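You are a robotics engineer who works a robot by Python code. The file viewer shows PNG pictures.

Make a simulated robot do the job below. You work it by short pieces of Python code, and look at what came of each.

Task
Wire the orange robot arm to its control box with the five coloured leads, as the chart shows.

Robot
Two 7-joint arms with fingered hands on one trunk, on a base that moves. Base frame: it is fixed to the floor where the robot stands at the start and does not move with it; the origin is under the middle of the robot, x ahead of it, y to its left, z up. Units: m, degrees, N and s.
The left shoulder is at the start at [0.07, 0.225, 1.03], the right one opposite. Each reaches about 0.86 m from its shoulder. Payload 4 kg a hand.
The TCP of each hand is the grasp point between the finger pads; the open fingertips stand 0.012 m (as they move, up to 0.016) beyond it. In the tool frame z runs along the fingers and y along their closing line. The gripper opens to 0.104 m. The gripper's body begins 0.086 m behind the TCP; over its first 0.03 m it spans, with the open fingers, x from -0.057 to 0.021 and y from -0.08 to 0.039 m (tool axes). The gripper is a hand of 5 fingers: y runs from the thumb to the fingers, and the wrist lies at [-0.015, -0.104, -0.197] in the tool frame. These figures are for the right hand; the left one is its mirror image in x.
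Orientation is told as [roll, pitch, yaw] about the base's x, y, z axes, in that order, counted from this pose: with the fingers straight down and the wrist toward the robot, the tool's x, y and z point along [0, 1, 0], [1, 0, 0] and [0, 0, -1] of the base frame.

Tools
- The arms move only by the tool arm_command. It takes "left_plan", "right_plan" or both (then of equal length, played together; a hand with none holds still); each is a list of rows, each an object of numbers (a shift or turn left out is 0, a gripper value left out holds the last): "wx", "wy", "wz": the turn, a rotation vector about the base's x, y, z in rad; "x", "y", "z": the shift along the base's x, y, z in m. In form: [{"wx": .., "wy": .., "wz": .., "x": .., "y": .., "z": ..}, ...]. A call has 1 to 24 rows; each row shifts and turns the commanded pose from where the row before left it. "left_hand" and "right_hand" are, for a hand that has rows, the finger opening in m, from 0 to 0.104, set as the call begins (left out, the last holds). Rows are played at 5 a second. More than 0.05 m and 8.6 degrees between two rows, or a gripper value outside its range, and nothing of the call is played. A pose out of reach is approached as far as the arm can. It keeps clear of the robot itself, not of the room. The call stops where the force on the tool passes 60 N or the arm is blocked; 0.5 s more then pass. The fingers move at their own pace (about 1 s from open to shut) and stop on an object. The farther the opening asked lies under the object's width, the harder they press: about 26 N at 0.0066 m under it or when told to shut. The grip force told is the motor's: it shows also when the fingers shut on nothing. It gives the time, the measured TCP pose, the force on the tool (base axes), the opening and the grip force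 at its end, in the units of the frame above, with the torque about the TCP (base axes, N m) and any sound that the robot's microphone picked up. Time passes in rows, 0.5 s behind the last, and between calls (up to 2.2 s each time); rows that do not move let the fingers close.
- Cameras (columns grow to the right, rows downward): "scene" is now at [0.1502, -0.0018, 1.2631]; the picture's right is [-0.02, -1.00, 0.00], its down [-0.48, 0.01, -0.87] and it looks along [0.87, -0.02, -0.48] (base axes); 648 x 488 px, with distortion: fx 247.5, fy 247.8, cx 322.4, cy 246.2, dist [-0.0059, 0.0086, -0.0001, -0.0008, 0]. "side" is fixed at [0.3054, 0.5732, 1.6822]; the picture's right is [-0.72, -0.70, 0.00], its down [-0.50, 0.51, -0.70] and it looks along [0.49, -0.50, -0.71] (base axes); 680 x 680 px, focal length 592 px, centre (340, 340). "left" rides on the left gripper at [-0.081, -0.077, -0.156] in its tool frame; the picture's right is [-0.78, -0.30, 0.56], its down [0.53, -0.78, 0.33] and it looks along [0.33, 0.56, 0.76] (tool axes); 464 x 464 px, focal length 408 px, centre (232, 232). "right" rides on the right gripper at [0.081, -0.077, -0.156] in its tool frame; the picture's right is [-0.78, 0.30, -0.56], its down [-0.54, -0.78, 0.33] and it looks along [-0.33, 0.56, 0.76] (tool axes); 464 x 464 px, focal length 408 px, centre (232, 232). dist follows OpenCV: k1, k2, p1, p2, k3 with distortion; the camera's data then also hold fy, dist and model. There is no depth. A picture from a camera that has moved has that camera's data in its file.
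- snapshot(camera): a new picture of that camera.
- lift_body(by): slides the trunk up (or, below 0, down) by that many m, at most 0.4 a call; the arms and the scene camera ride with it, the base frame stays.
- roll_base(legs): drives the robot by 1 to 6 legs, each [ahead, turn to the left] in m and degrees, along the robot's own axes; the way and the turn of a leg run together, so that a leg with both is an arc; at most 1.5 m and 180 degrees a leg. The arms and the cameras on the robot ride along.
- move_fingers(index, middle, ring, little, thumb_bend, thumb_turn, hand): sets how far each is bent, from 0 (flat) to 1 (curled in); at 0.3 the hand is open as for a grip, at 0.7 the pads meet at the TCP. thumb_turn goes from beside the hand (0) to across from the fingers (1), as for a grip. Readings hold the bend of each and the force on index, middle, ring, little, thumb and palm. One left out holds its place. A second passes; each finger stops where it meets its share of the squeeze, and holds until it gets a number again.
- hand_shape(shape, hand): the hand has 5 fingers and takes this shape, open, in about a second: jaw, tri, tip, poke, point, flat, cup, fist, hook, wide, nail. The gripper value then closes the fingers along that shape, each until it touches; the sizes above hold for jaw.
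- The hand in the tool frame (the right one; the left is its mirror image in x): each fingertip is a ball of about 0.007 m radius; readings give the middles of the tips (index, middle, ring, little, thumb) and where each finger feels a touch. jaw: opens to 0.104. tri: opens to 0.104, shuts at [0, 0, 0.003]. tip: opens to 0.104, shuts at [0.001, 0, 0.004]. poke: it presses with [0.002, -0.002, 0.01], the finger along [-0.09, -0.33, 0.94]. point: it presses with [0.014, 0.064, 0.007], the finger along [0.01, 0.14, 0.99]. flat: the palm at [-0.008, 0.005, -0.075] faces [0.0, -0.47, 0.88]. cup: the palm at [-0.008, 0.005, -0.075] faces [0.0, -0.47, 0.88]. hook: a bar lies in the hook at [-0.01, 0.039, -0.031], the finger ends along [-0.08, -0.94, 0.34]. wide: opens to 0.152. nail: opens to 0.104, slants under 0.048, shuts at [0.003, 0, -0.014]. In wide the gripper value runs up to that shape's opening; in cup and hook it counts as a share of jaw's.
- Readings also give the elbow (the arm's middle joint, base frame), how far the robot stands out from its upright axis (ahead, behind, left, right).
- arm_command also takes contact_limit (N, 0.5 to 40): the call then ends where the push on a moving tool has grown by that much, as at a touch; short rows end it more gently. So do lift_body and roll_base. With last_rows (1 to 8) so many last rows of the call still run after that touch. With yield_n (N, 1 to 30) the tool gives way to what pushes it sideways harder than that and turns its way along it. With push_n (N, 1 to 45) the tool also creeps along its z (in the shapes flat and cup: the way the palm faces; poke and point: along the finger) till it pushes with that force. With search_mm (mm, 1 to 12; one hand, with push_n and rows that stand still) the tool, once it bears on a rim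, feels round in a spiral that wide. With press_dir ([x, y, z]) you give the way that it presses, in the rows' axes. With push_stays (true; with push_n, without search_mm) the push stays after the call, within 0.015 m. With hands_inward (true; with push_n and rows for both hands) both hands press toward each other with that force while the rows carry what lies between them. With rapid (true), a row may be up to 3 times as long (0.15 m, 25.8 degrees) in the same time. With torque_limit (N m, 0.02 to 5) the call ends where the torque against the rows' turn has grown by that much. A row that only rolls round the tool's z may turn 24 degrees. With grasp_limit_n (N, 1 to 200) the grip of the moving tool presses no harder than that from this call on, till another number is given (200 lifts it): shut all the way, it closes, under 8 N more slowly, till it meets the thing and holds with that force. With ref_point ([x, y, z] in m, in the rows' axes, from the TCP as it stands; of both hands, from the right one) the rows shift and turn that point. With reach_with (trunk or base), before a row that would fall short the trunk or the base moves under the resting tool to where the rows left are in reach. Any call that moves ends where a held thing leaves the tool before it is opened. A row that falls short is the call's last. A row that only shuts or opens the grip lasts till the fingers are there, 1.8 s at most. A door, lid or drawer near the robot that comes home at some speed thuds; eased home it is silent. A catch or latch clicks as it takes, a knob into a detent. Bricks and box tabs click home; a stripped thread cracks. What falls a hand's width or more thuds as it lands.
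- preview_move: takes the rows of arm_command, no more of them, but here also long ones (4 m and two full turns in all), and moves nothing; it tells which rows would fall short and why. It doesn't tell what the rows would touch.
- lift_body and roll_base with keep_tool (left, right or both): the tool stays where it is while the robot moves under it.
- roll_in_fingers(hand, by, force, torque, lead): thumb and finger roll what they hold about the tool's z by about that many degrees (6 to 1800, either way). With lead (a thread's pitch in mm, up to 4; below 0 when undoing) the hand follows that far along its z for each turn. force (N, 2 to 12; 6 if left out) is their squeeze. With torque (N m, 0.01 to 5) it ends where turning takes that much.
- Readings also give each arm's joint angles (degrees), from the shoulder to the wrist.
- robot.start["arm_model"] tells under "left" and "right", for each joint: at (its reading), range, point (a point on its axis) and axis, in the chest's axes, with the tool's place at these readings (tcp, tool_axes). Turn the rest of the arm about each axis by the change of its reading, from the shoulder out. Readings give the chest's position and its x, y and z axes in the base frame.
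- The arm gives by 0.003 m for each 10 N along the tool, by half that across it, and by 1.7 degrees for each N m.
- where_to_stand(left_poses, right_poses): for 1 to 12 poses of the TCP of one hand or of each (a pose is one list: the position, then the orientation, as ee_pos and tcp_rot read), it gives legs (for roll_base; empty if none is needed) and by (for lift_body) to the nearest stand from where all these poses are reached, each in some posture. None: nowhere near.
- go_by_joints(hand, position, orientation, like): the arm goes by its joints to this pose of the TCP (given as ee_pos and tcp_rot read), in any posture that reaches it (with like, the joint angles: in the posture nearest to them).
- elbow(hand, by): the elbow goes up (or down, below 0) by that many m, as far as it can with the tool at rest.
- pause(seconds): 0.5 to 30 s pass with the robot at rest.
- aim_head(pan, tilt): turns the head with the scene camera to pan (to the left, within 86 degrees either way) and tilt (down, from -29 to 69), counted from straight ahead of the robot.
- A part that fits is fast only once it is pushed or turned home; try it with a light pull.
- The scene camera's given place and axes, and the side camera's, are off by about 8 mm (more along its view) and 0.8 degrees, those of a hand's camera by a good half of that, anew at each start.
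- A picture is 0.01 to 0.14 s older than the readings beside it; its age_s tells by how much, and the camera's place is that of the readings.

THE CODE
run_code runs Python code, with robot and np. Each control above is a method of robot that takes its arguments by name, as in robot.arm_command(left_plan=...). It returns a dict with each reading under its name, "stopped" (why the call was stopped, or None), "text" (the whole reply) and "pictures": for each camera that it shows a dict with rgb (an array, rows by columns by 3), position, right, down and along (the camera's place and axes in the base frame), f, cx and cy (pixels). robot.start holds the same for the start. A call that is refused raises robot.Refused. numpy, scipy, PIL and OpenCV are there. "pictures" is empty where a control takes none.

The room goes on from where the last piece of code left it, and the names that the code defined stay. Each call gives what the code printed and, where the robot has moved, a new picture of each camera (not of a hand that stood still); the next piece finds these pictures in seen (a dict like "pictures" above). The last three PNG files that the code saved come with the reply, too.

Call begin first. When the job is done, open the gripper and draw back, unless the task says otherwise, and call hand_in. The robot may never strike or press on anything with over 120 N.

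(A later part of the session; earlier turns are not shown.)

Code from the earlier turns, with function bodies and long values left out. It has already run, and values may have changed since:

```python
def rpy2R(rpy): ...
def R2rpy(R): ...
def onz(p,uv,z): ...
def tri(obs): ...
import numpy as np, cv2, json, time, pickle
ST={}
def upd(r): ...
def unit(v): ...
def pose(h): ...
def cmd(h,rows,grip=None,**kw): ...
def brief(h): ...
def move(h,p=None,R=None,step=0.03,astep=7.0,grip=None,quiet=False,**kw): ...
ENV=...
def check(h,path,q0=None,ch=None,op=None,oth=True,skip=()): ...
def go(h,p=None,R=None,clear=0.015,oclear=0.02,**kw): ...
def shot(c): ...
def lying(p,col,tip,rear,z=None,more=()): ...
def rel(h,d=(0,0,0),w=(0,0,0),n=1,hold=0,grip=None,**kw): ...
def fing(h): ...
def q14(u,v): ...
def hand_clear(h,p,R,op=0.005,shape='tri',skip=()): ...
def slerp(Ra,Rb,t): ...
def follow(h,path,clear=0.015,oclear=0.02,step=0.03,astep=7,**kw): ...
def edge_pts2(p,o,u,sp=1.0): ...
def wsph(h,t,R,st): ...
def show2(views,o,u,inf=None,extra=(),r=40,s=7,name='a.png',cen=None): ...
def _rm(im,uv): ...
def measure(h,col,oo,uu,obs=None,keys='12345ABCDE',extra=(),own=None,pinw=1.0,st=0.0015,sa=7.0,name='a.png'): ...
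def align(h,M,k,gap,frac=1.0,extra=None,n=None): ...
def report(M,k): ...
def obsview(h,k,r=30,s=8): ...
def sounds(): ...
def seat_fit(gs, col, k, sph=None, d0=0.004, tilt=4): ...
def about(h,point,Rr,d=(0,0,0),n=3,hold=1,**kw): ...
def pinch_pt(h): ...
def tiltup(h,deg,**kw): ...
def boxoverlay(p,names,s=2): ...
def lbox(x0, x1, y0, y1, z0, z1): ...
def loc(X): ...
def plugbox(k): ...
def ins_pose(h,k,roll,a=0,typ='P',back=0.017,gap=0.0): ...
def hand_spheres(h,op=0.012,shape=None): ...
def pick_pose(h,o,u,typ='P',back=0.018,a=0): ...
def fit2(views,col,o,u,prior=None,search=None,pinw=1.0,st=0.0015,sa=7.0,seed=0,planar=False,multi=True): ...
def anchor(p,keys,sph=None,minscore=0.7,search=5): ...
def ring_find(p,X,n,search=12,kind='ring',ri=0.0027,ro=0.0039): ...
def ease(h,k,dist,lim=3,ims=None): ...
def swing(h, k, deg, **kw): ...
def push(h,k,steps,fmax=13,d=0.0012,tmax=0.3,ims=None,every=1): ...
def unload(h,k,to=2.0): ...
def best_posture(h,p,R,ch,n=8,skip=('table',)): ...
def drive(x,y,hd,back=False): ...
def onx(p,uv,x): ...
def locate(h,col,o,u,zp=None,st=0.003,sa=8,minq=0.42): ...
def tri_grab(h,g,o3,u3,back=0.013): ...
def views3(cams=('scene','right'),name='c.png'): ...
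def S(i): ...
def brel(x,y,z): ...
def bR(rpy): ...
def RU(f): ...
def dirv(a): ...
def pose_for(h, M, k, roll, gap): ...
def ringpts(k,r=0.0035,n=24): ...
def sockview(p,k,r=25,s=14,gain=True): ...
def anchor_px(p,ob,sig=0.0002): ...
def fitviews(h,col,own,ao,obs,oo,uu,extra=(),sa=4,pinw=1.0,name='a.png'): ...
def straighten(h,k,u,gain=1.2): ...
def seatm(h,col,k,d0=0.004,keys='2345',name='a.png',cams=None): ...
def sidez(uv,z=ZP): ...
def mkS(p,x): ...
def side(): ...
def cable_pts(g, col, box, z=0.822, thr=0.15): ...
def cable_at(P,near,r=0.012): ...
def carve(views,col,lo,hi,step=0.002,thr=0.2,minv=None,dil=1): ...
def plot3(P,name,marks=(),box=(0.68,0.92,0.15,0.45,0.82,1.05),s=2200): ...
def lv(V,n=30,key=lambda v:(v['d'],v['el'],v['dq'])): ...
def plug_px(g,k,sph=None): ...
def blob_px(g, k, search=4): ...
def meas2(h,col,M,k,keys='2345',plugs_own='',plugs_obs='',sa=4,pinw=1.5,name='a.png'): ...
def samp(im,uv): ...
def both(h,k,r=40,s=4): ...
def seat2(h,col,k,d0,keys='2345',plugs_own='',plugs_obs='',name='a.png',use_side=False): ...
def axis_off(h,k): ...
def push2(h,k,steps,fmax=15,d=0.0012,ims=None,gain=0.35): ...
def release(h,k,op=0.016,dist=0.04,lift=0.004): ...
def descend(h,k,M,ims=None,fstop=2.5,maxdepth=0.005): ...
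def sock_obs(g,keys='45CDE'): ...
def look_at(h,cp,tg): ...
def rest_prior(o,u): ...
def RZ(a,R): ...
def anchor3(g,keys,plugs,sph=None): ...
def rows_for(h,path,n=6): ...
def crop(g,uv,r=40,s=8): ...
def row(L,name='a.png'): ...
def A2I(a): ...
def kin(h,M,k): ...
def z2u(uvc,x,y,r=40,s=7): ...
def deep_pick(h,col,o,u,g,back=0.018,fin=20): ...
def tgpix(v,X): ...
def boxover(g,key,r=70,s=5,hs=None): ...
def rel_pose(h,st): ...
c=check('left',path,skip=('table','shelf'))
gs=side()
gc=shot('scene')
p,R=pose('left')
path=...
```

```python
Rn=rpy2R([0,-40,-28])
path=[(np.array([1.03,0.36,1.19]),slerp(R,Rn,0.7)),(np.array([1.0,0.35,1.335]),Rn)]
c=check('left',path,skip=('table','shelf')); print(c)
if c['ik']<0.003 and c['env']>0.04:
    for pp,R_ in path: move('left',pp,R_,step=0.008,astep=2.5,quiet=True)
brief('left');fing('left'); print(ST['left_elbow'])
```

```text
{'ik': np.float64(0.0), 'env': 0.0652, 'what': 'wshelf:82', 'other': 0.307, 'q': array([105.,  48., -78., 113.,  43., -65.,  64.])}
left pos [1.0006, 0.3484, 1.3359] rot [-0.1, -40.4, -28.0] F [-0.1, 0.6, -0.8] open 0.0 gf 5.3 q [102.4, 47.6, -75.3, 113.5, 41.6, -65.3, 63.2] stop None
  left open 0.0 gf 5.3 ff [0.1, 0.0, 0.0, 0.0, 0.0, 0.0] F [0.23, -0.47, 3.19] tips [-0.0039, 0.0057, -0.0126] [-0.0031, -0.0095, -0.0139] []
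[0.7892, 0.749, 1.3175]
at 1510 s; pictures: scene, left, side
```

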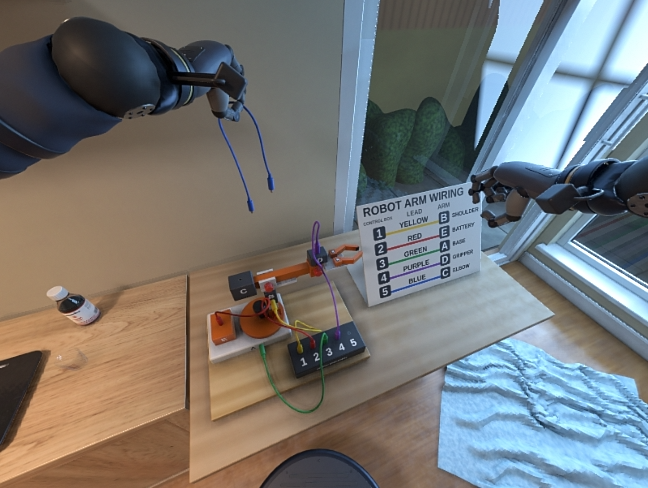

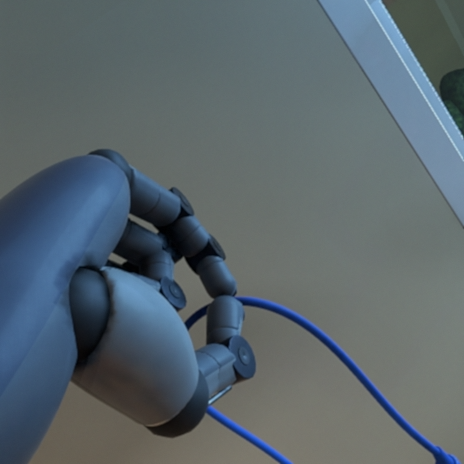

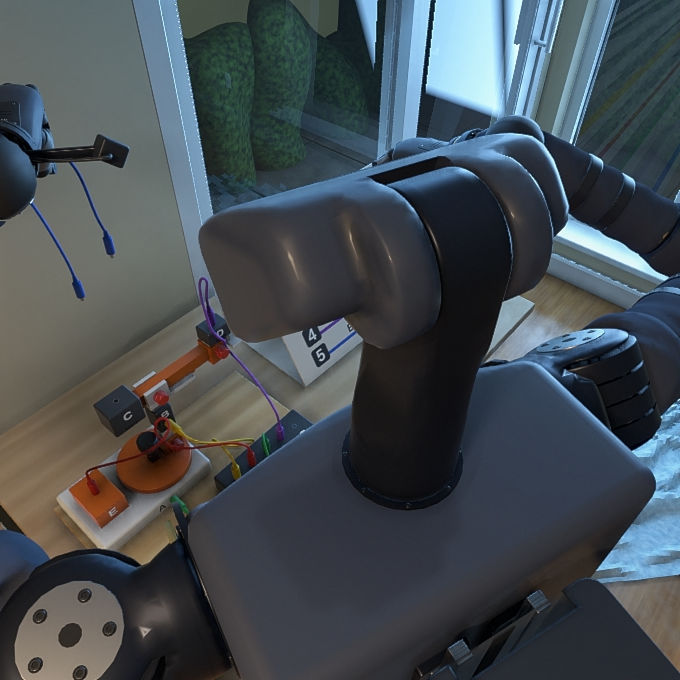

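```python
gc=shot('scene')
def onx(g,uv,x):
    a=np.array(g['position']); d=onz(g,uv,a[2]-0.3)-a; return a+d*(x-a[0])/d[0]
a_=onx(gc,(253,212),1.0); b_=onx(gc,(272,192),0.98); print(a_,b_)
if a_[2]>1.075:
    r=robot.roll_base(legs=[[-0.27,0]],contact_limit=20); upd(r); print(ST['robot x, y, heading'],r['stopped'],ST['time'])
    brief('left')
```

```text
[1.     0.3815 1.1113] [0.98   0.3314 1.1689]
[0.1092, 0.475, -16.9] None 1516.8
left pos [0.7421, 0.4263, 1.3353] rot [-0.1, -40.4, -28.0] F [0.1, 1.4, -0.1] open 0.0 gf 4.7 q [102.4, 47.5, -75.3, 113.5, 41.5, -65.4, 63.3] stop None
at 1517 s; pictures: scene, right, left, side
```

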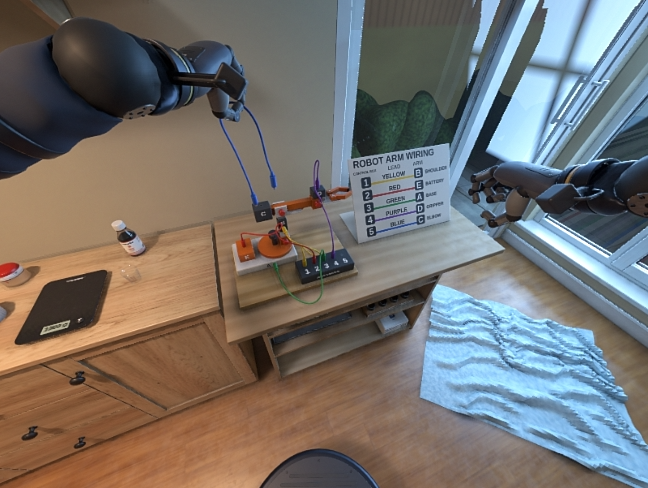

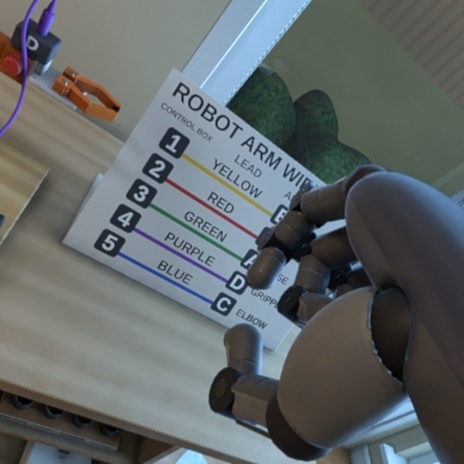

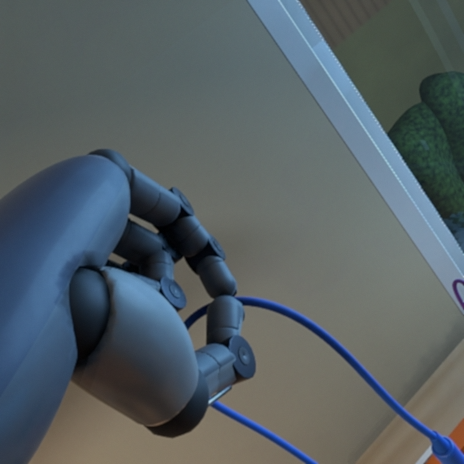

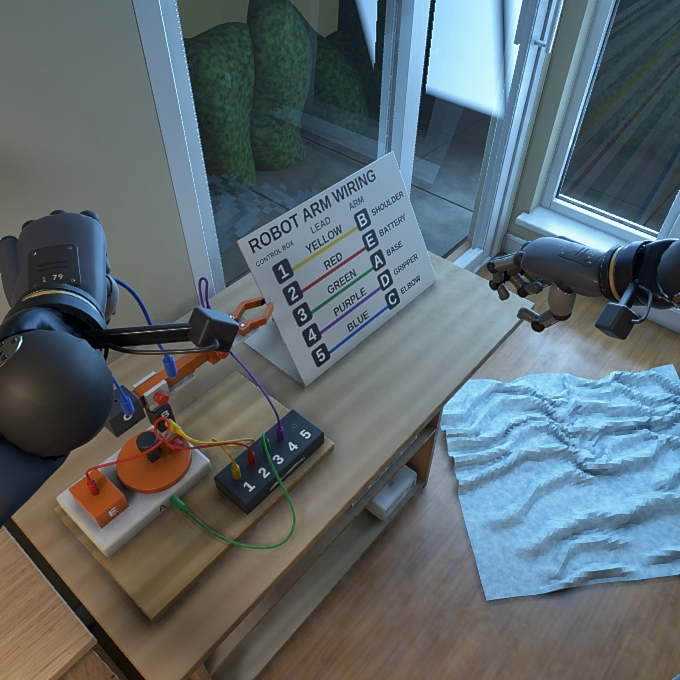

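```python
R1=rpy2R([0,-25,-45])
path=[(np.array([0.725,0.19,1.28]),R1)]
c=check('left',path); print(c)
assert c['ik']<0.003 and c['other']>0.04
move('left',*path[0],step=0.009,astep=2.5)
r=robot.roll_base(legs=[[0.0,-43]],keep_tool='left'); upd(r); print(ST['robot x, y, heading'],r['stopped'])
brief('left');brief('right')
```

```text
{'ik': np.float64(0.0001), 'env': 0.1781, 'what': 'ploop:39', 'other': 0.168, 'q': array([102.,  11., -80.,  76.,  57., -57.,  47.])}
left pos [0.7261, 0.1893, 1.2786] rot [0.2, -25.1, -45.0] F [-0.8, 0.0, -1.0] open 0.0 gf 4.7 q [101.2, 10.6, -78.5, 76.4, 56.0, -58.2, 46.5] stop None
   err mm 1.9 deg 0.2
[0.1106, 0.4779, -58.8] None
left pos [0.7294, 0.1994, 1.2781] rot [-0.2, -24.8, -44.2] F [0.3, -0.1, -0.3] open 0.0 gf 4.7 q [101.9, 75.7, -74.2, 116.8, 54.6, -76.7, 54.7] stop None
right pos [0.1158, -0.122, 1.1861] rot [0.9, -19.9, -44.3] F [0.2, -0.5, -0.2] open 0.019 gf 0.1 q [44.9, 78.3, -25.3, 125.2, 68.4, -60.2, 30.7] stop None
at 1532 s; pictures: scene, right, left, side
```

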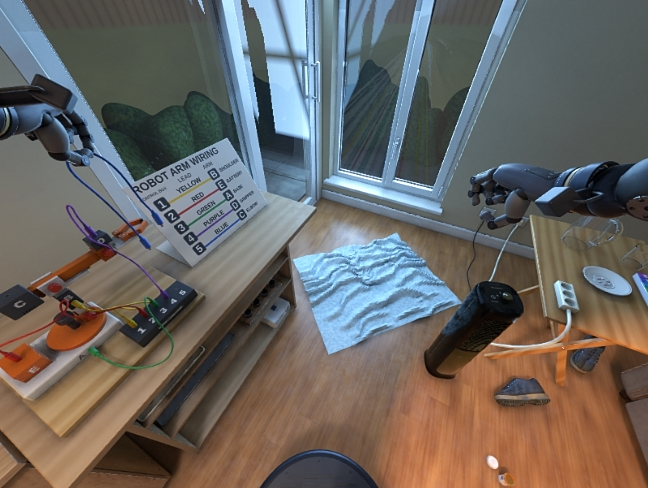

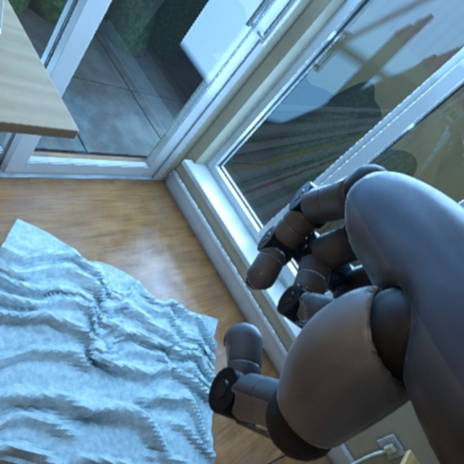

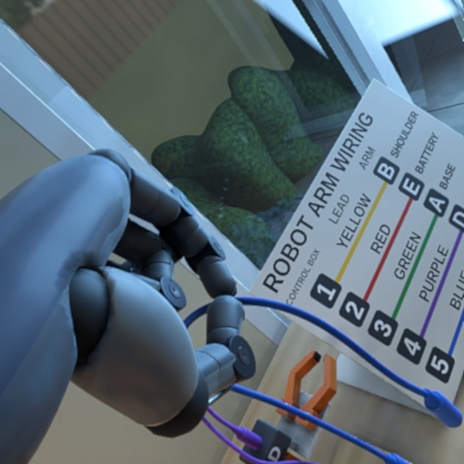

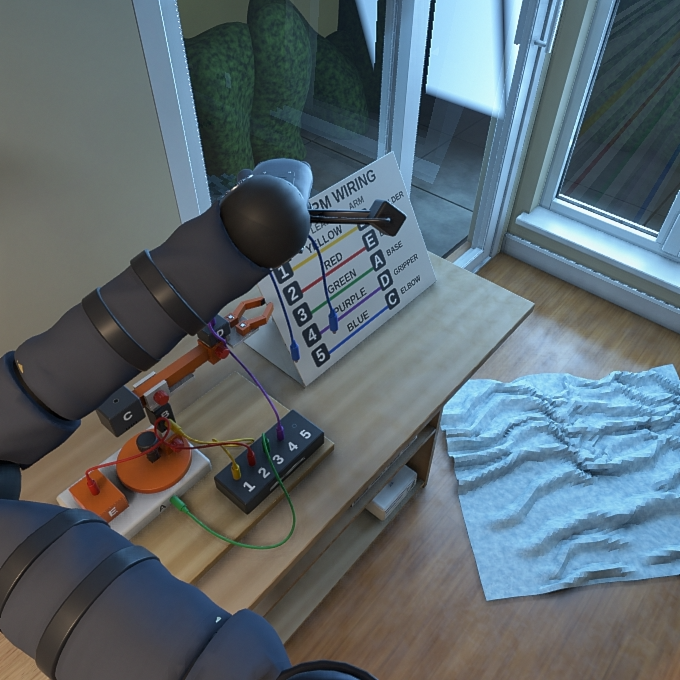

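```python
gc=shot('scene')
b_=onz(gc,(445,368),0.0); print('fan foot',b_)
a=np.array(gc['position']); d=onz(gc,(497,298),0.5)-a
t=np.dot(b_[:2]-a[:2],d[:2])/np.dot(d[:2],d[:2]); print('fan top',a+d*t)
R2=rpy2R([0,-10,-75])
path=[(np.array([0.735,0.01,1.17]),R2)]
c=check('left',path); print(c)
assert c['ik']<0.003 and c['other']>0.04 and c['env']>0.04
move('left',*path[0],step=0.009,astep=2.5)
r=robot.roll_base(legs=[[0.19,0]],keep_tool='left'); upd(r); print(ST['robot x, y, heading'],r['stopped'])
brief('left');brief('right'); print(ST['right_elbow'])
```

```text
fan foot [-0.1511 -0.4272  0.    ]
fan top [-0.1171 -0.44    0.6606]
{'ik': np.float64(0.0003), 'env': 0.16, 'what': 'ploop:52', 'other': 0.326, 'q': array([ 93.,  47., -79.,  71.,  80., -56.,  10.])}
left pos [0.7348, 0.008, 1.171] rot [0.1, -10.1, -74.7] F [0.5, 0.5, 0.1] open 0.0 gf 5.1 q [91.5, 46.1, -76.8, 71.0, 78.5, -57.2, 10.2] stop None
   err mm 2.2 deg 0.3
[0.2106, 0.3182, -59.0] None
left pos [0.7344, 0.0102, 1.1701] rot [0.1, -9.9, -75.0] F [-0.8, -0.5, -1.3] open 0.0 gf 5.1 q [89.6, 74.5, -73.7, 117.7, 74.8, -62.7, 30.8] stop None
right pos [0.2149, -0.2835, 1.1857] rot [0.7, -20.0, -44.2] F [0.6, -0.7, 0.9] open 0.019 gf 0.0 q [44.6, 78.4, -25.4, 125.3, 68.2, -60.0, 30.8] stop None
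[-0.1904, -0.0827, 1.2244]
at 1544 s; pictures: scene, right, left, side
```

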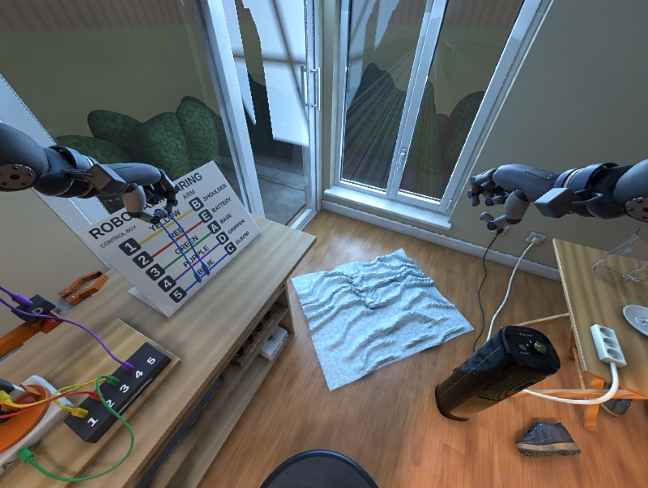

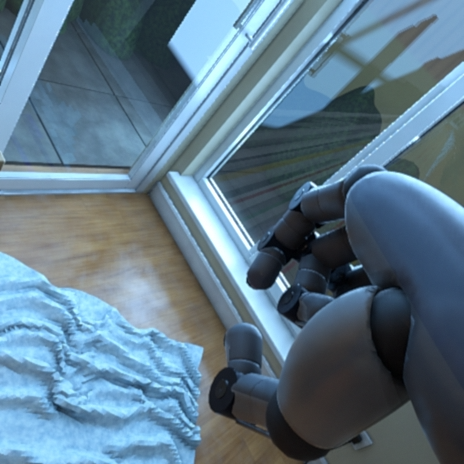

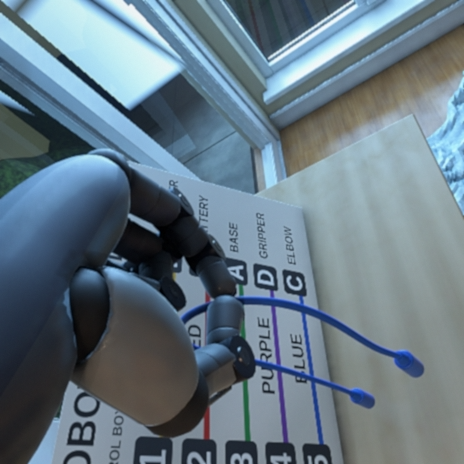

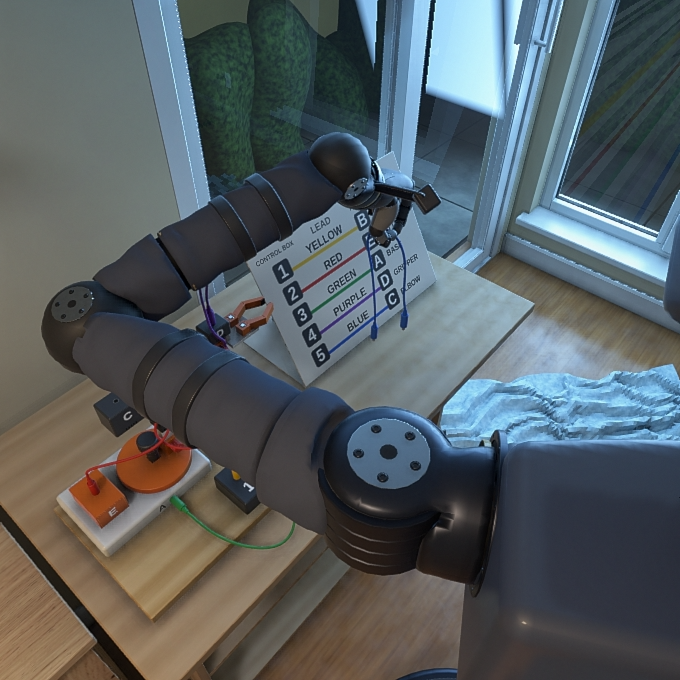

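```python
gs=side(); g=shot('left'); t,R=pose('left')
A_=tri([(gs,(374,331)),(g,(361,398))]); B_=tri([(gs,(404,320)),(g,(408,363))]); print(A_,B_,t,ST['left_elbow'])
# purple cord from plug 4 up to D as a slanted box
a=np.array([0.754,0.2356,0.91]); b=np.array([0.855,0.255,1.06]); d=unit(b-a); e=unit(np.cross(d,[0,0,1])); f=np.cross(d,e)
ENV['pcord']=((a+b)/2,np.array([np.linalg.norm(b-a)/2,0.012,0.015]),np.column_stack([d,e,f]))
for yaw in (-75,-65,-55):
    R3=rpy2R([0,0,yaw])
    path=[(np.array([0.73,-0.15,1.09]),R3),(np.array([0.73,-0.10,1.03]),R3),(np.array([0.73,-0.02,0.94]),R3),(np.array([0.73,0.04,0.825]),R3)]
    print(yaw,check('left',path,skip=('table','shelf')))
```

```text
(array([0.7558, 0.0111, 0.9603]), [[-0.4, -0.2], [0.9, -0.5]]) (array([0.6978, 0.0076, 1.0232]), [[-0.4, -0.1], [0.7, -0.7]]) [0.7344 0.0102 1.1701] [0.7558, 0.4455, 1.2697]
-75 {'ik': np.float64(0.0002), 'env': 0.0442, 'what': 'pcord:81', 'other': 0.326, 'q': array([ 54.,  65., -90., 102.,  36., -32.,  48.])}
-65 {'ik': np.float64(0.0002), 'env': 0.0549, 'what': 'pcord:81', 'other': 0.326, 'q': array([ 55.,  64., -91., 104.,  27., -39.,  65.])}
-55 {'ik': np.float64(0.0002), 'env': 0.0538, 'what': 'ploop:89', 'other': 0.326, 'q': array([ 56.,  62., -93., 106.,  23., -48.,  78.])}
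at 1544 s; pictures: none, as the robot has not moved
```

```python
R3=rpy2R([0,0,-75])
path=[(np.array([0.735,-0.22,1.085]),R3),(np.array([0.735,-0.185,1.035]),R3),(np.array([0.735,-0.13,0.985]),R3),(np.array([0.735,-0.05,0.93]),R3)]
c=check('left',path+[(np.array([0.735,0.02,0.87]),R3),(np.array([0.735,0.045,0.825]),R3)],skip=('table','shelf')); print(c)
if c['ik']<0.003 and c['env']>0.03:
    for pp,R_ in path: move('left',pp,R_,step=0.007,astep=3,quiet=True)
brief('left'); print(ST['left_elbow'])
```

```text
{'ik': np.float64(0.0002), 'env': 0.0408, 'what': 'pcord:81', 'other': 0.326, 'q': array([ 54.,  66., -89., 102.,  37., -31.,  47.])}
left pos [0.7332, -0.0502, 0.9287] rot [0.1, 0.2, -75.1] F [0.0, 0.7, 0.8] open 0.0 gf 4.7 q [68.0, 57.2, -85.1, 98.6, 54.6, -46.5, 36.5] stop None
[0.7606, 0.3544, 1.1965]
at 1561 s; pictures: scene, left, side
```

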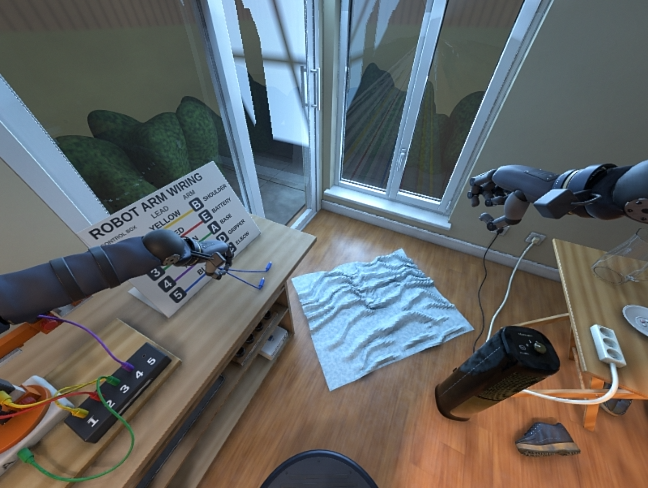

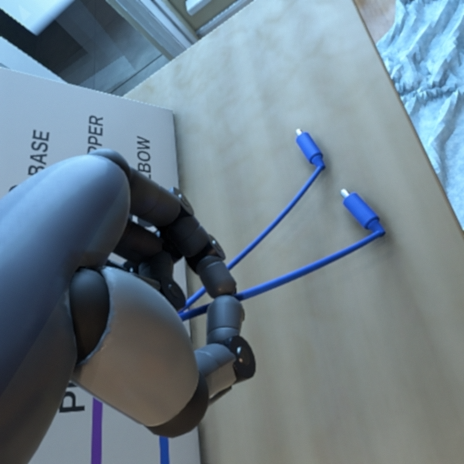

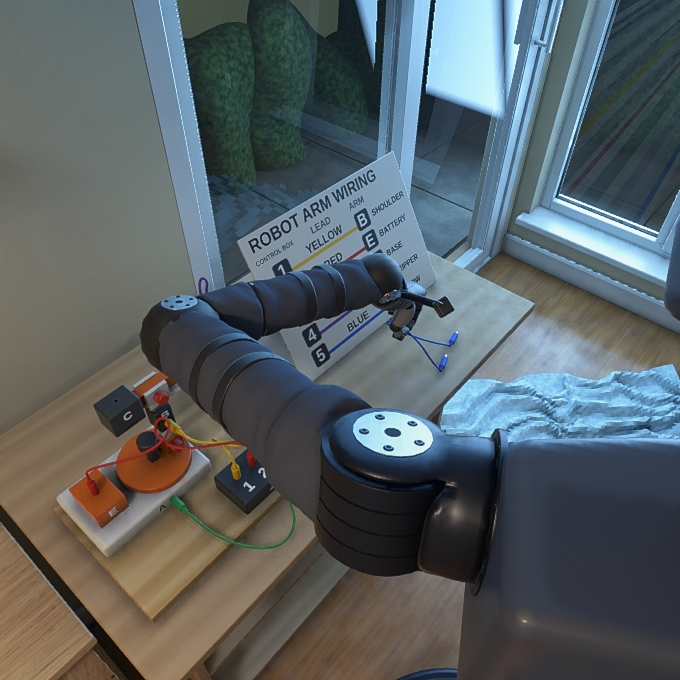

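```python
path=[(np.array([0.755,0.01,0.925]),R3),(np.array([0.755,0.045,0.87]),R3)]
c=check('left',path+[(np.array([0.755,0.06,0.82]),R3)],skip=('table','shelf')); print(c)
if c['ik']<0.003 and c['env']>0.02:
    for pp,R_ in path: move('left',pp,R_,step=0.006,astep=3,quiet=True)
brief('left'); print(ST['left_elbow'])
```

```text
{'ik': np.float64(0.0002), 'env': 0.0224, 'what': 'pcord:82', 'other': 0.326, 'q': array([ 53.,  68., -89., 100.,  41., -28.,  42.])}
left pos [0.7559, 0.0467, 0.8695] rot [0.0, 0.0, -74.7] F [0.1, -0.8, -0.4] open 0.0 gf 5.0 q [57.2, 69.9, -86.2, 103.9, 48.4, -34.0, 37.2] stop None
[0.755, 0.4327, 1.1947]
at 1566 s; pictures: scene, left, side
```

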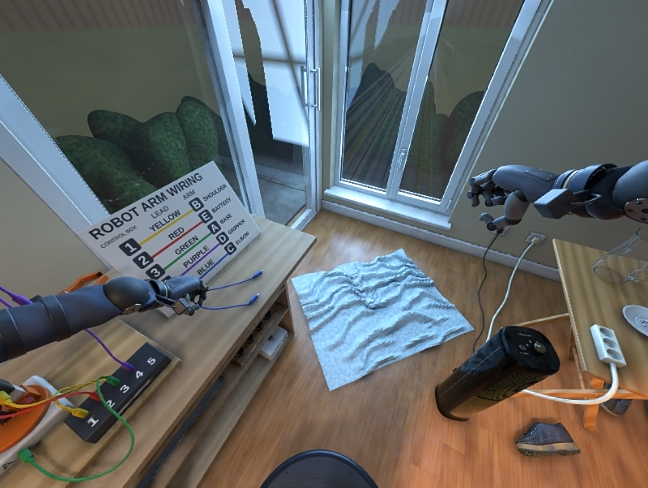

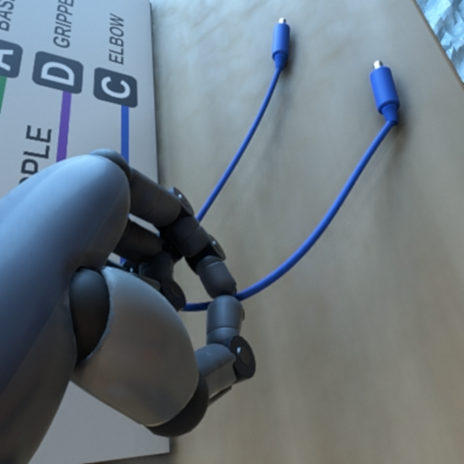

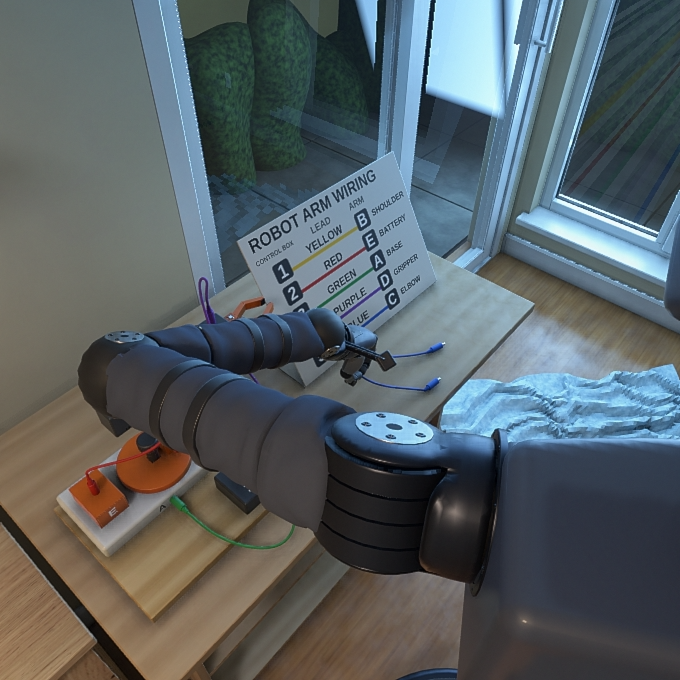

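```python
move('left',np.array([0.755,0.056,0.821]),R3,step=0.006,quiet=True)
cmd('left',[{}]*4,grip=0.019)
rel('left',(0,0,0.012),n=4)
rel('left',(-0.01,-0.02,0.06),n=4)
brief('left')
gs=side()
for uv in [(443,345),(430,350),(439,379),(426,388)]: print(uv,np.round(onz(gs,uv,0.826),4))
```

```text
left pos [0.7457, 0.0336, 0.8929] rot [-0.1, 0.2, -75.1] F [0.4, 0.7, 0.2] open 0.0184 gf 0.0 q [61.0, 69.6, -86.6, 106.8, 50.1, -38.0, 37.5] stop None
(443, 345) [ 0.7153 -0.1615  0.826 ]
(430, 350) [ 0.7253 -0.1323  0.826 ]
(439, 379) [ 0.6661 -0.0845  0.826 ]
(426, 388) [ 0.6698 -0.0498  0.826 ]
at 1575 s; pictures: scene, left, side
```

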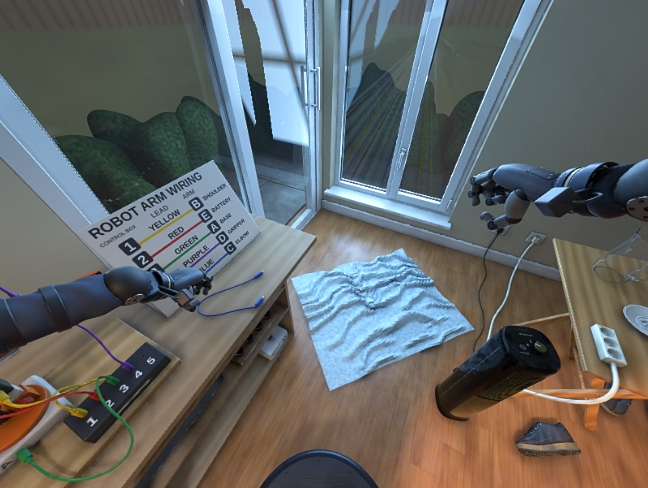

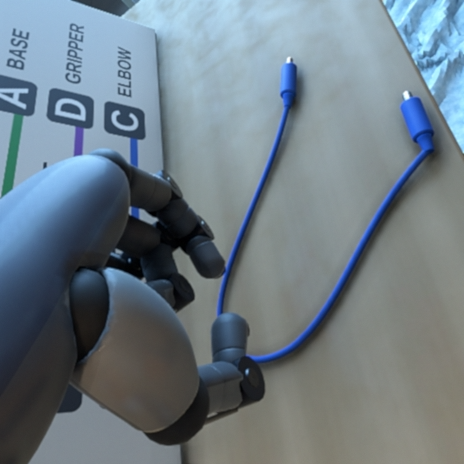

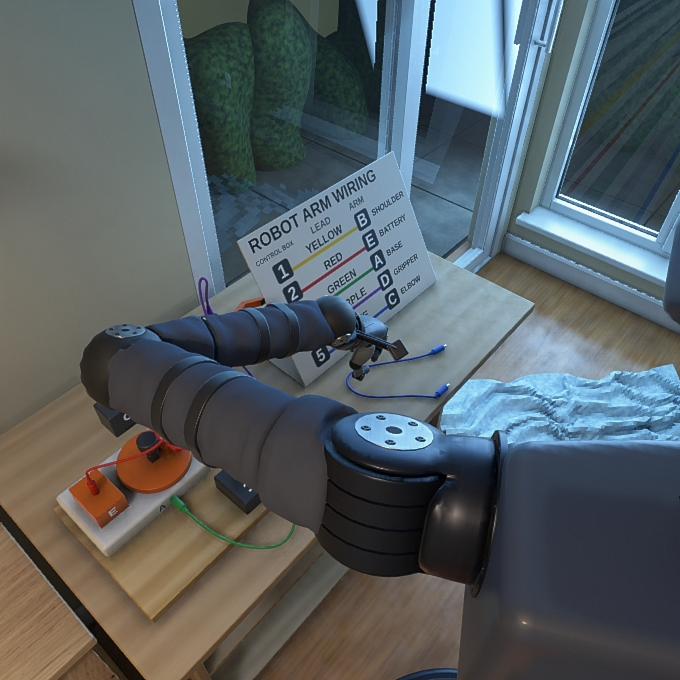

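```python
p,R=pose('left')
pL=brel(0.52,0.25,1.18); RL=bR([0,-20,-15]); print(pL)
path=[(p+np.array([-0.02,-0.02,0.12]),R),(pL,RL)]
c=check('left',path); print(c)
assert c['ik']<0.003 and c['env']>0.03
follow('left',path)
drive(0.12,0.045,-4)
r=robot.lift_body(by=1.223-ST['chest position'][2]); upd(r)
print(ST['robot x, y, heading'],ST['chest position'])
```

```text
[0.6927 0.0012 1.18  ]
{'ik': np.float64(0.0), 'env': 0.0631, 'what': 'ploop:79', 'other': 0.326, 'q': array([ 85.,  76., -70., 129.,  61., -58.,  46.])}
left pos [0.6902, 0.0017, 1.1794] rot [0.2, -20.3, -74.2] F [-0.1, -0.4, -0.2] open 0.0184 gf 0.1 q [84.0, 76.3, -70.3, 129.7, 59.2, -57.6, 46.4] stop None
base [0.1206, 0.0441, -4.6] None [0.56, 0.27, 0.612, 0.621]
[0.1206, 0.0441, -4.7] [0.1181, 0.0432, 1.2247]
at 1587 s; pictures: scene, right, left, side
```

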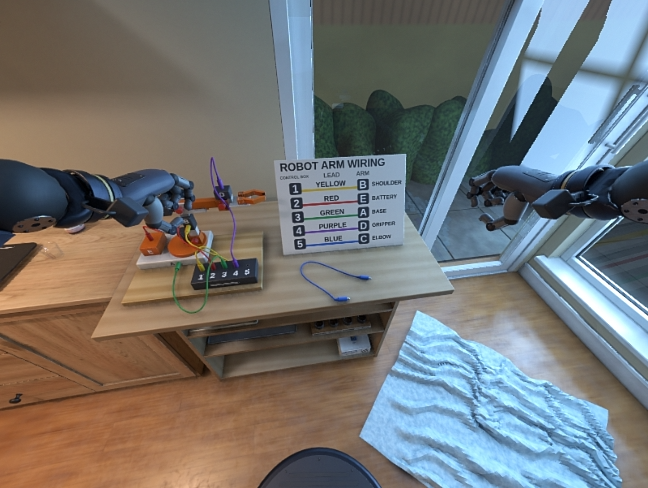

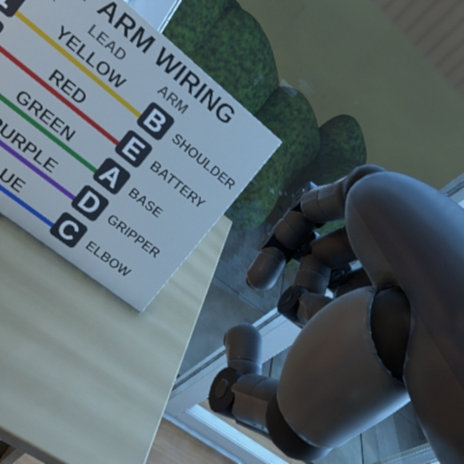

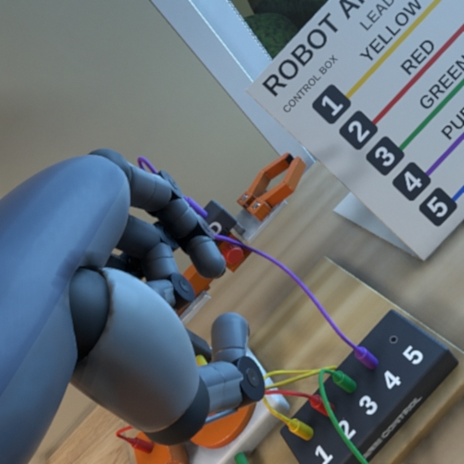

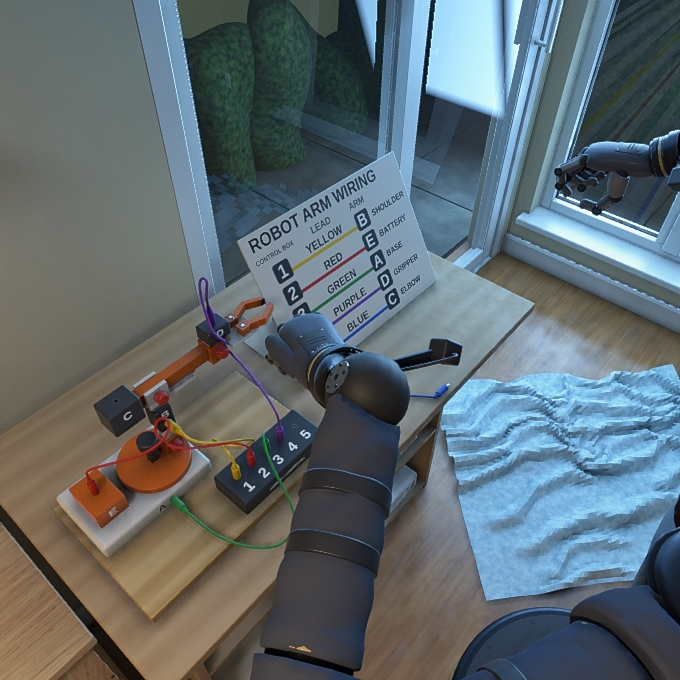

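```python
gc=shot('scene')
a_=onz(gc,(370.5,278),0.826); b_=onz(gc,(357,276.5),0.826); print(a_,b_)
o=np.array([0.718,-0.153,0.826]); u=unit(np.array([-0.3,-0.95,0]))
p,R=pick_pose('left',o,u,'P',0.018,0); print(p,R2rpy(R))
path=[(np.array([0.70,0.03,1.08]),rpy2R([0,-10,-20])),(p+np.array([0,0,0.12]),R),(p+np.array([0,0,0.045]),R)]
c=check('left',path,skip=('table','shelf')); print(c, check('left',path+[(p,R)],skip=('table','shelf')))
if c['ik']<0.003 and c['env']>0.02:
    follow('left',path,grip=0.020)
```

```text
[ 0.7122 -0.152   0.826 ] [ 0.7213 -0.1117  0.826 ]
[ 0.7248 -0.1331  0.814 ] [  0.       0.     -17.5256]
{'ik': np.float64(0.0002), 'env': 0.0916, 'what': 'chart:4', 'other': 0.09, 'q': array([ 69.,  -4., -90.,  60.,  38., -61.,  64.])} {'ik': np.float64(0.0002), 'env': 0.0706, 'what': 'chart:4', 'other': 0.09, 'q': array([ 65.,  -6., -92.,  53.,  36., -56.,  64.])}
left pos [0.7236, -0.1339, 0.8577] rot [0.3, -0.4, -17.4] F [0.4, -0.4, -0.4] open 0.0192 gf 0.1 q [69.1, -4.5, -89.4, 60.2, 37.3, -61.8, 63.8] stop None
at 1592 s; pictures: scene, left, side
```

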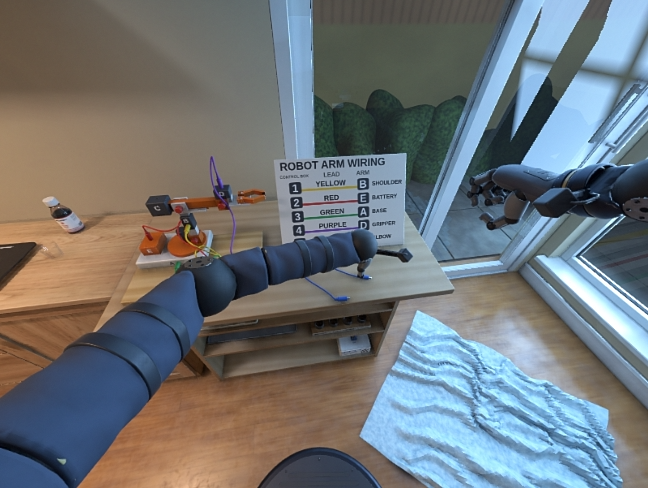

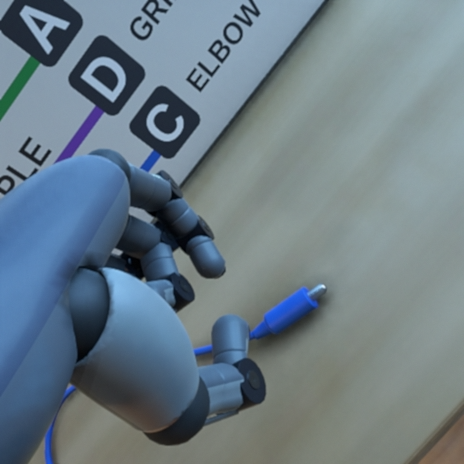

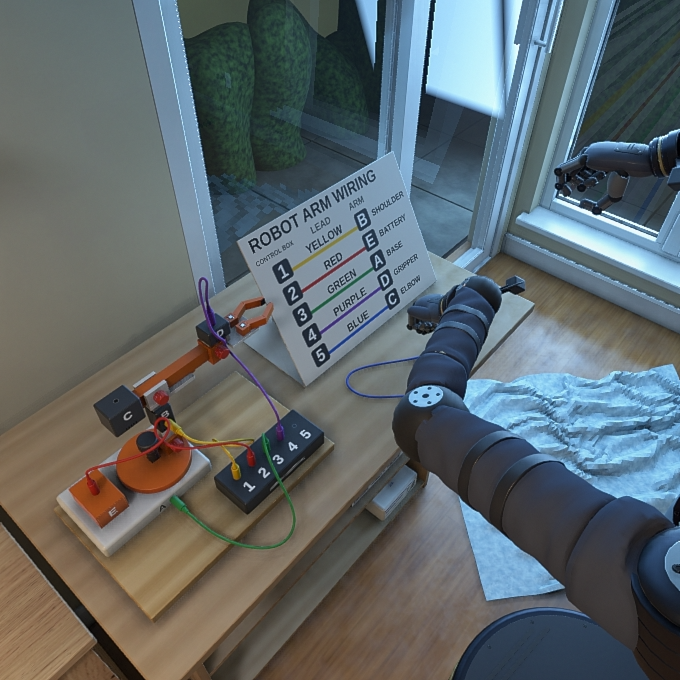

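```python
go('right',np.array([0.62,-0.42,1.12]),rpy2R([0,-20,25]))
g=shot('left')
res=lying(g,'blue',(327,287),(272,324)); o,u=res[0],res[1]; print(o,u)
p,R=pick_pose('left',o,u,'P',0.018,0)
move('left',p+np.array([0,0,0.035]),R,step=0.015)
g,o,u=locate('left','blue',o,u)
deep_pick('left','blue',o,u,g)
```

```text
right pos [0.6188, -0.4221, 1.1199] rot [0.4, -19.9, 24.9] F [-0.6, -0.5, 0.3] open 0.019 gf 0.1 q [32.9, 88.8, -23.7, 99.6, 113.5, -46.1, -27.0] stop None
   err mm 2.4 deg 0.4
[ 0.7133 -0.1579  0.826 ] [-0.209  -0.9779  0.    ]
left pos [0.718, -0.137, 0.8493] rot [-0.1, 0.4, -12.0] F [1.2, -0.4, 0.2] open 0.0192 gf 0.0 q [67.9, -6.4, -89.2, 58.7, 35.1, -64.8, 69.4] stop None
   err mm 0.6 deg 0.4
plug [ 0.7139 -0.1574  0.826 ] [-0.2293 -0.9734  0.    ] [(157, 0.45)] 0.452
left pos [0.7205, -0.1388, 0.8145] rot [-0.1, -0.2, -13.0] F [-0.6, -0.3, 1.4] open 0.0203 gf 0.1 q [65.1, -8.0, -91.6, 53.2, 33.3, -59.2, 69.3] stop stopped in row 10 (left hand): the force on the tool changed by as much as was asked; the commanded pose now lies on the row's line, as far along as the tool got
  left open 0.0203 gf 0.1 ff [2.9, 0.1, 0.0, 0.0, 0.6, 0.0] F [-0.15, -0.34, 2.86] tips [-0.0025, 0.0167, -0.014] [-0.0023, -0.0181, -0.0151] ['left_touch: [[-0.0057, 0.0135, -0.0071], -, -, -, [-0.0014, -0.0182, -0.0066]]']
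  left open 0.0075 gf 6.0 ff [8.6, 0.0, 0.1, 0.0, 4.3, 0.0] F [1.13, -0.22, 3.91] tips [-0.0029, 0.009, -0.0137] [-0.0025, -0.0133, -0.0145] ['left_touch: [[-0.0049, 0.0094, -0.0111], -, -, -, [-0.0032, -0.0068, -0.0151]]']
left pos [0.7207, -0.1383, 0.8126] rot [-0.2, -0.4, -13.0] F [1.9, -0.6, 4.1] open 0.0074 gf 5.8 q [65.0, -8.1, -91.6, 53.0, 33.1, -58.9, 69.3] stop None
  left open 0.0074 gf 5.8 ff [8.7, 0.0, 0.0, 0.0, 4.3, 0.1] F [1.36, -0.74, 4.24] tips [-0.0029, 0.009, -0.0137] [-0.0025, -0.0133, -0.0145] ['left_touch: [[-0.0053, 0.0079, -0.011], -, -, -, [-0.0036, -0.0075, -0.0147]]']
  left open 0.0068 gf 20.0 ff [21.2, 0.0, 0.0, 0.0, 16.6, 0.1] F [1.75, -0.59, 4.25] tips [-0.0029, 0.009, -0.0137] [-0.0033, -0.0115, -0.0159] ['left_touch: [[-0.0038, 0.0058, -0.0125], -, -, -, [-0.0039, -0.0062, -0.0141]]']
  left open 0.0059 gf 20.3 ff [16.9, 0.0, 0.0, 0.1, 16.8, 0.0] F [-0.25, -0.19, 0.3] tips [-0.0029, 0.009, -0.0137] [-0.0033, -0.0115, -0.0159] ['left_touch: [[-0.0029, 0.0055, -0.0138], -, -, -, [-0.0024, -0.0057, -0.0156]]']
at 1606 s; pictures: scene, right, left, side, b.png
```

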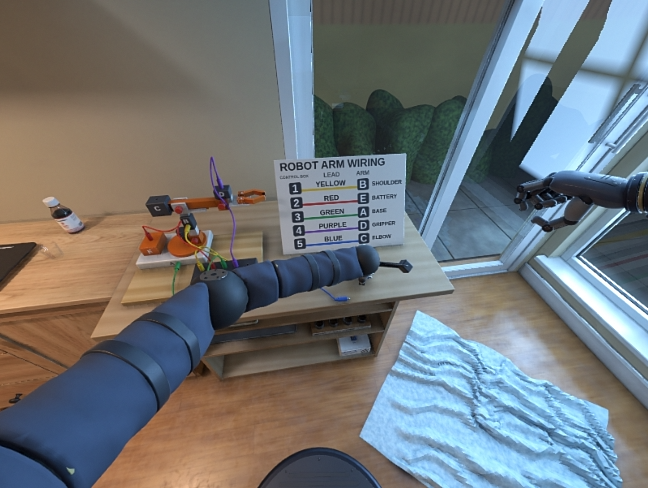

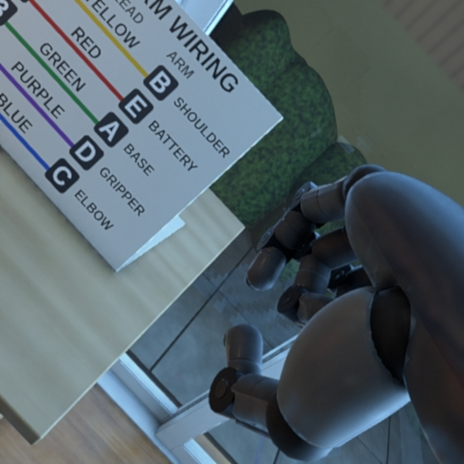

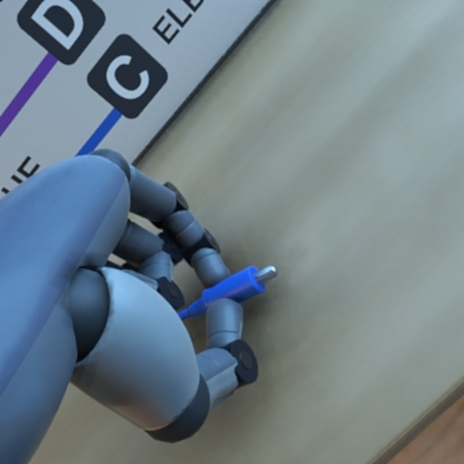

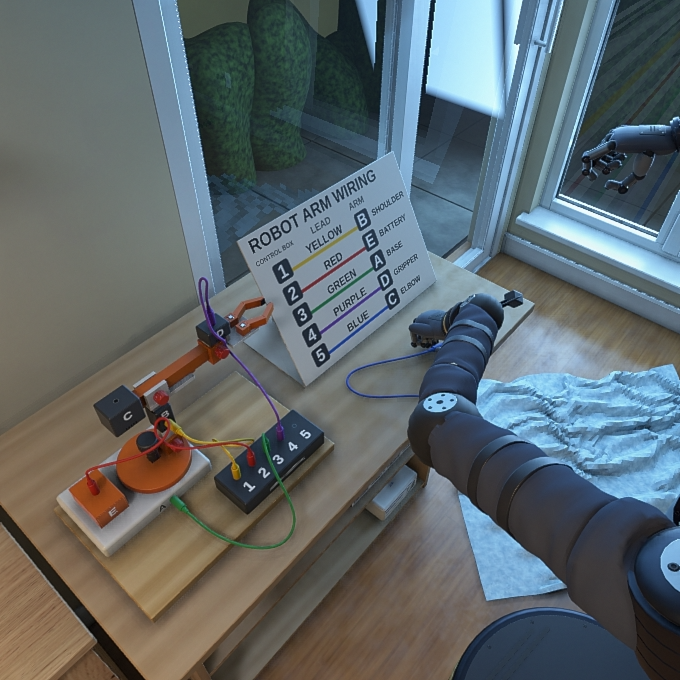

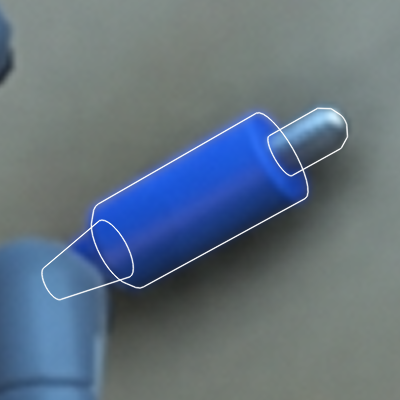

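```python
M=dict(oo=np.array([-0.0215,-0.001,-0.0138]),uu=unit(np.array([-1,-0.02,0.04])))
p5,R5=pose_for('left',M,'5',38,0.016); print(p5,R2rpy(R5),hand_clear('left',p5,R5,0.005,'nail'),hand_clear('left',p5-np.array([0,0,0.026]),R5,0.005,'nail'))
p,R=pose('left')
path=[(np.array([0.73,-0.12,0.93]),R),(np.array([0.745,-0.08,1.08]),slerp(R,R5,0.1)),(np.array([0.745,-0.08,1.27]),slerp(R,R5,0.3))]
c=check('left',path,skip=('table','shelf')); print(c)
if c['ik']<0.003 and c['env']>0.02 and c['other']>0.04:
    for pp,R_ in path:
        move('left',pp,R_,step=0.012,astep=4,quiet=True); fing('left')
    brief('left')
```

```text
[0.7679 0.2124 0.9202] [ 87.7094  -1.1448 -52.    ] (-0.0024, 'pcord:19') (0.0044, 'box:25')
{'ik': np.float64(0.0001), 'env': 0.0999, 'what': 'chart:4', 'other': 0.191, 'q': array([110.,  -6., -78.,  60.,  54., -93.,  35.])}
  left open 0.0057 gf 19.7 ff [17.9, 0.0, 0.0, 0.0, 17.4, 0.0] F [-0.25, -0.19, 0.3] tips [-0.0029, 0.009, -0.0137] [-0.0033, -0.0115, -0.0159] ['left_touch: [[-0.0034, 0.0046, -0.0135], -, -, -, [-0.0028, -0.0059, -0.0146]]']
  left open 0.0052 gf 19.7 ff [18.2, 0.0, 0.1, 0.0, 17.9, 0.0] F [-0.25, -0.19, 0.3] tips [-0.0029, 0.009, -0.0137] [-0.0033, -0.0115, -0.0159] ['left_touch: [[-0.0026, 0.0052, -0.0137], -, -, -, [-0.0033, -0.0061, -0.0152]]']
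  left open 0.0052 gf 20.7 ff [18.5, 0.2, 0.1, 0.1, 17.7, 0.0] F [-0.25, -0.19, 0.3] tips [-0.0038, 0.0072, -0.0141] [-0.0027, -0.0113, -0.0152] ['left_touch: [[-0.0032, 0.0041, -0.0129], -, -, -, [-0.0024, -0.007, -0.0142]]']
left pos [0.7456, -0.0822, 1.2697] rot [25.9, -7.3, -24.1] F [0.7, 0.8, -0.1] open 0.0052 gf 20.7 q [113.8, -6.0, -83.9, 59.6, 60.8, -89.4, 36.2] stop None
at 1615 s; pictures: scene, left, side
```

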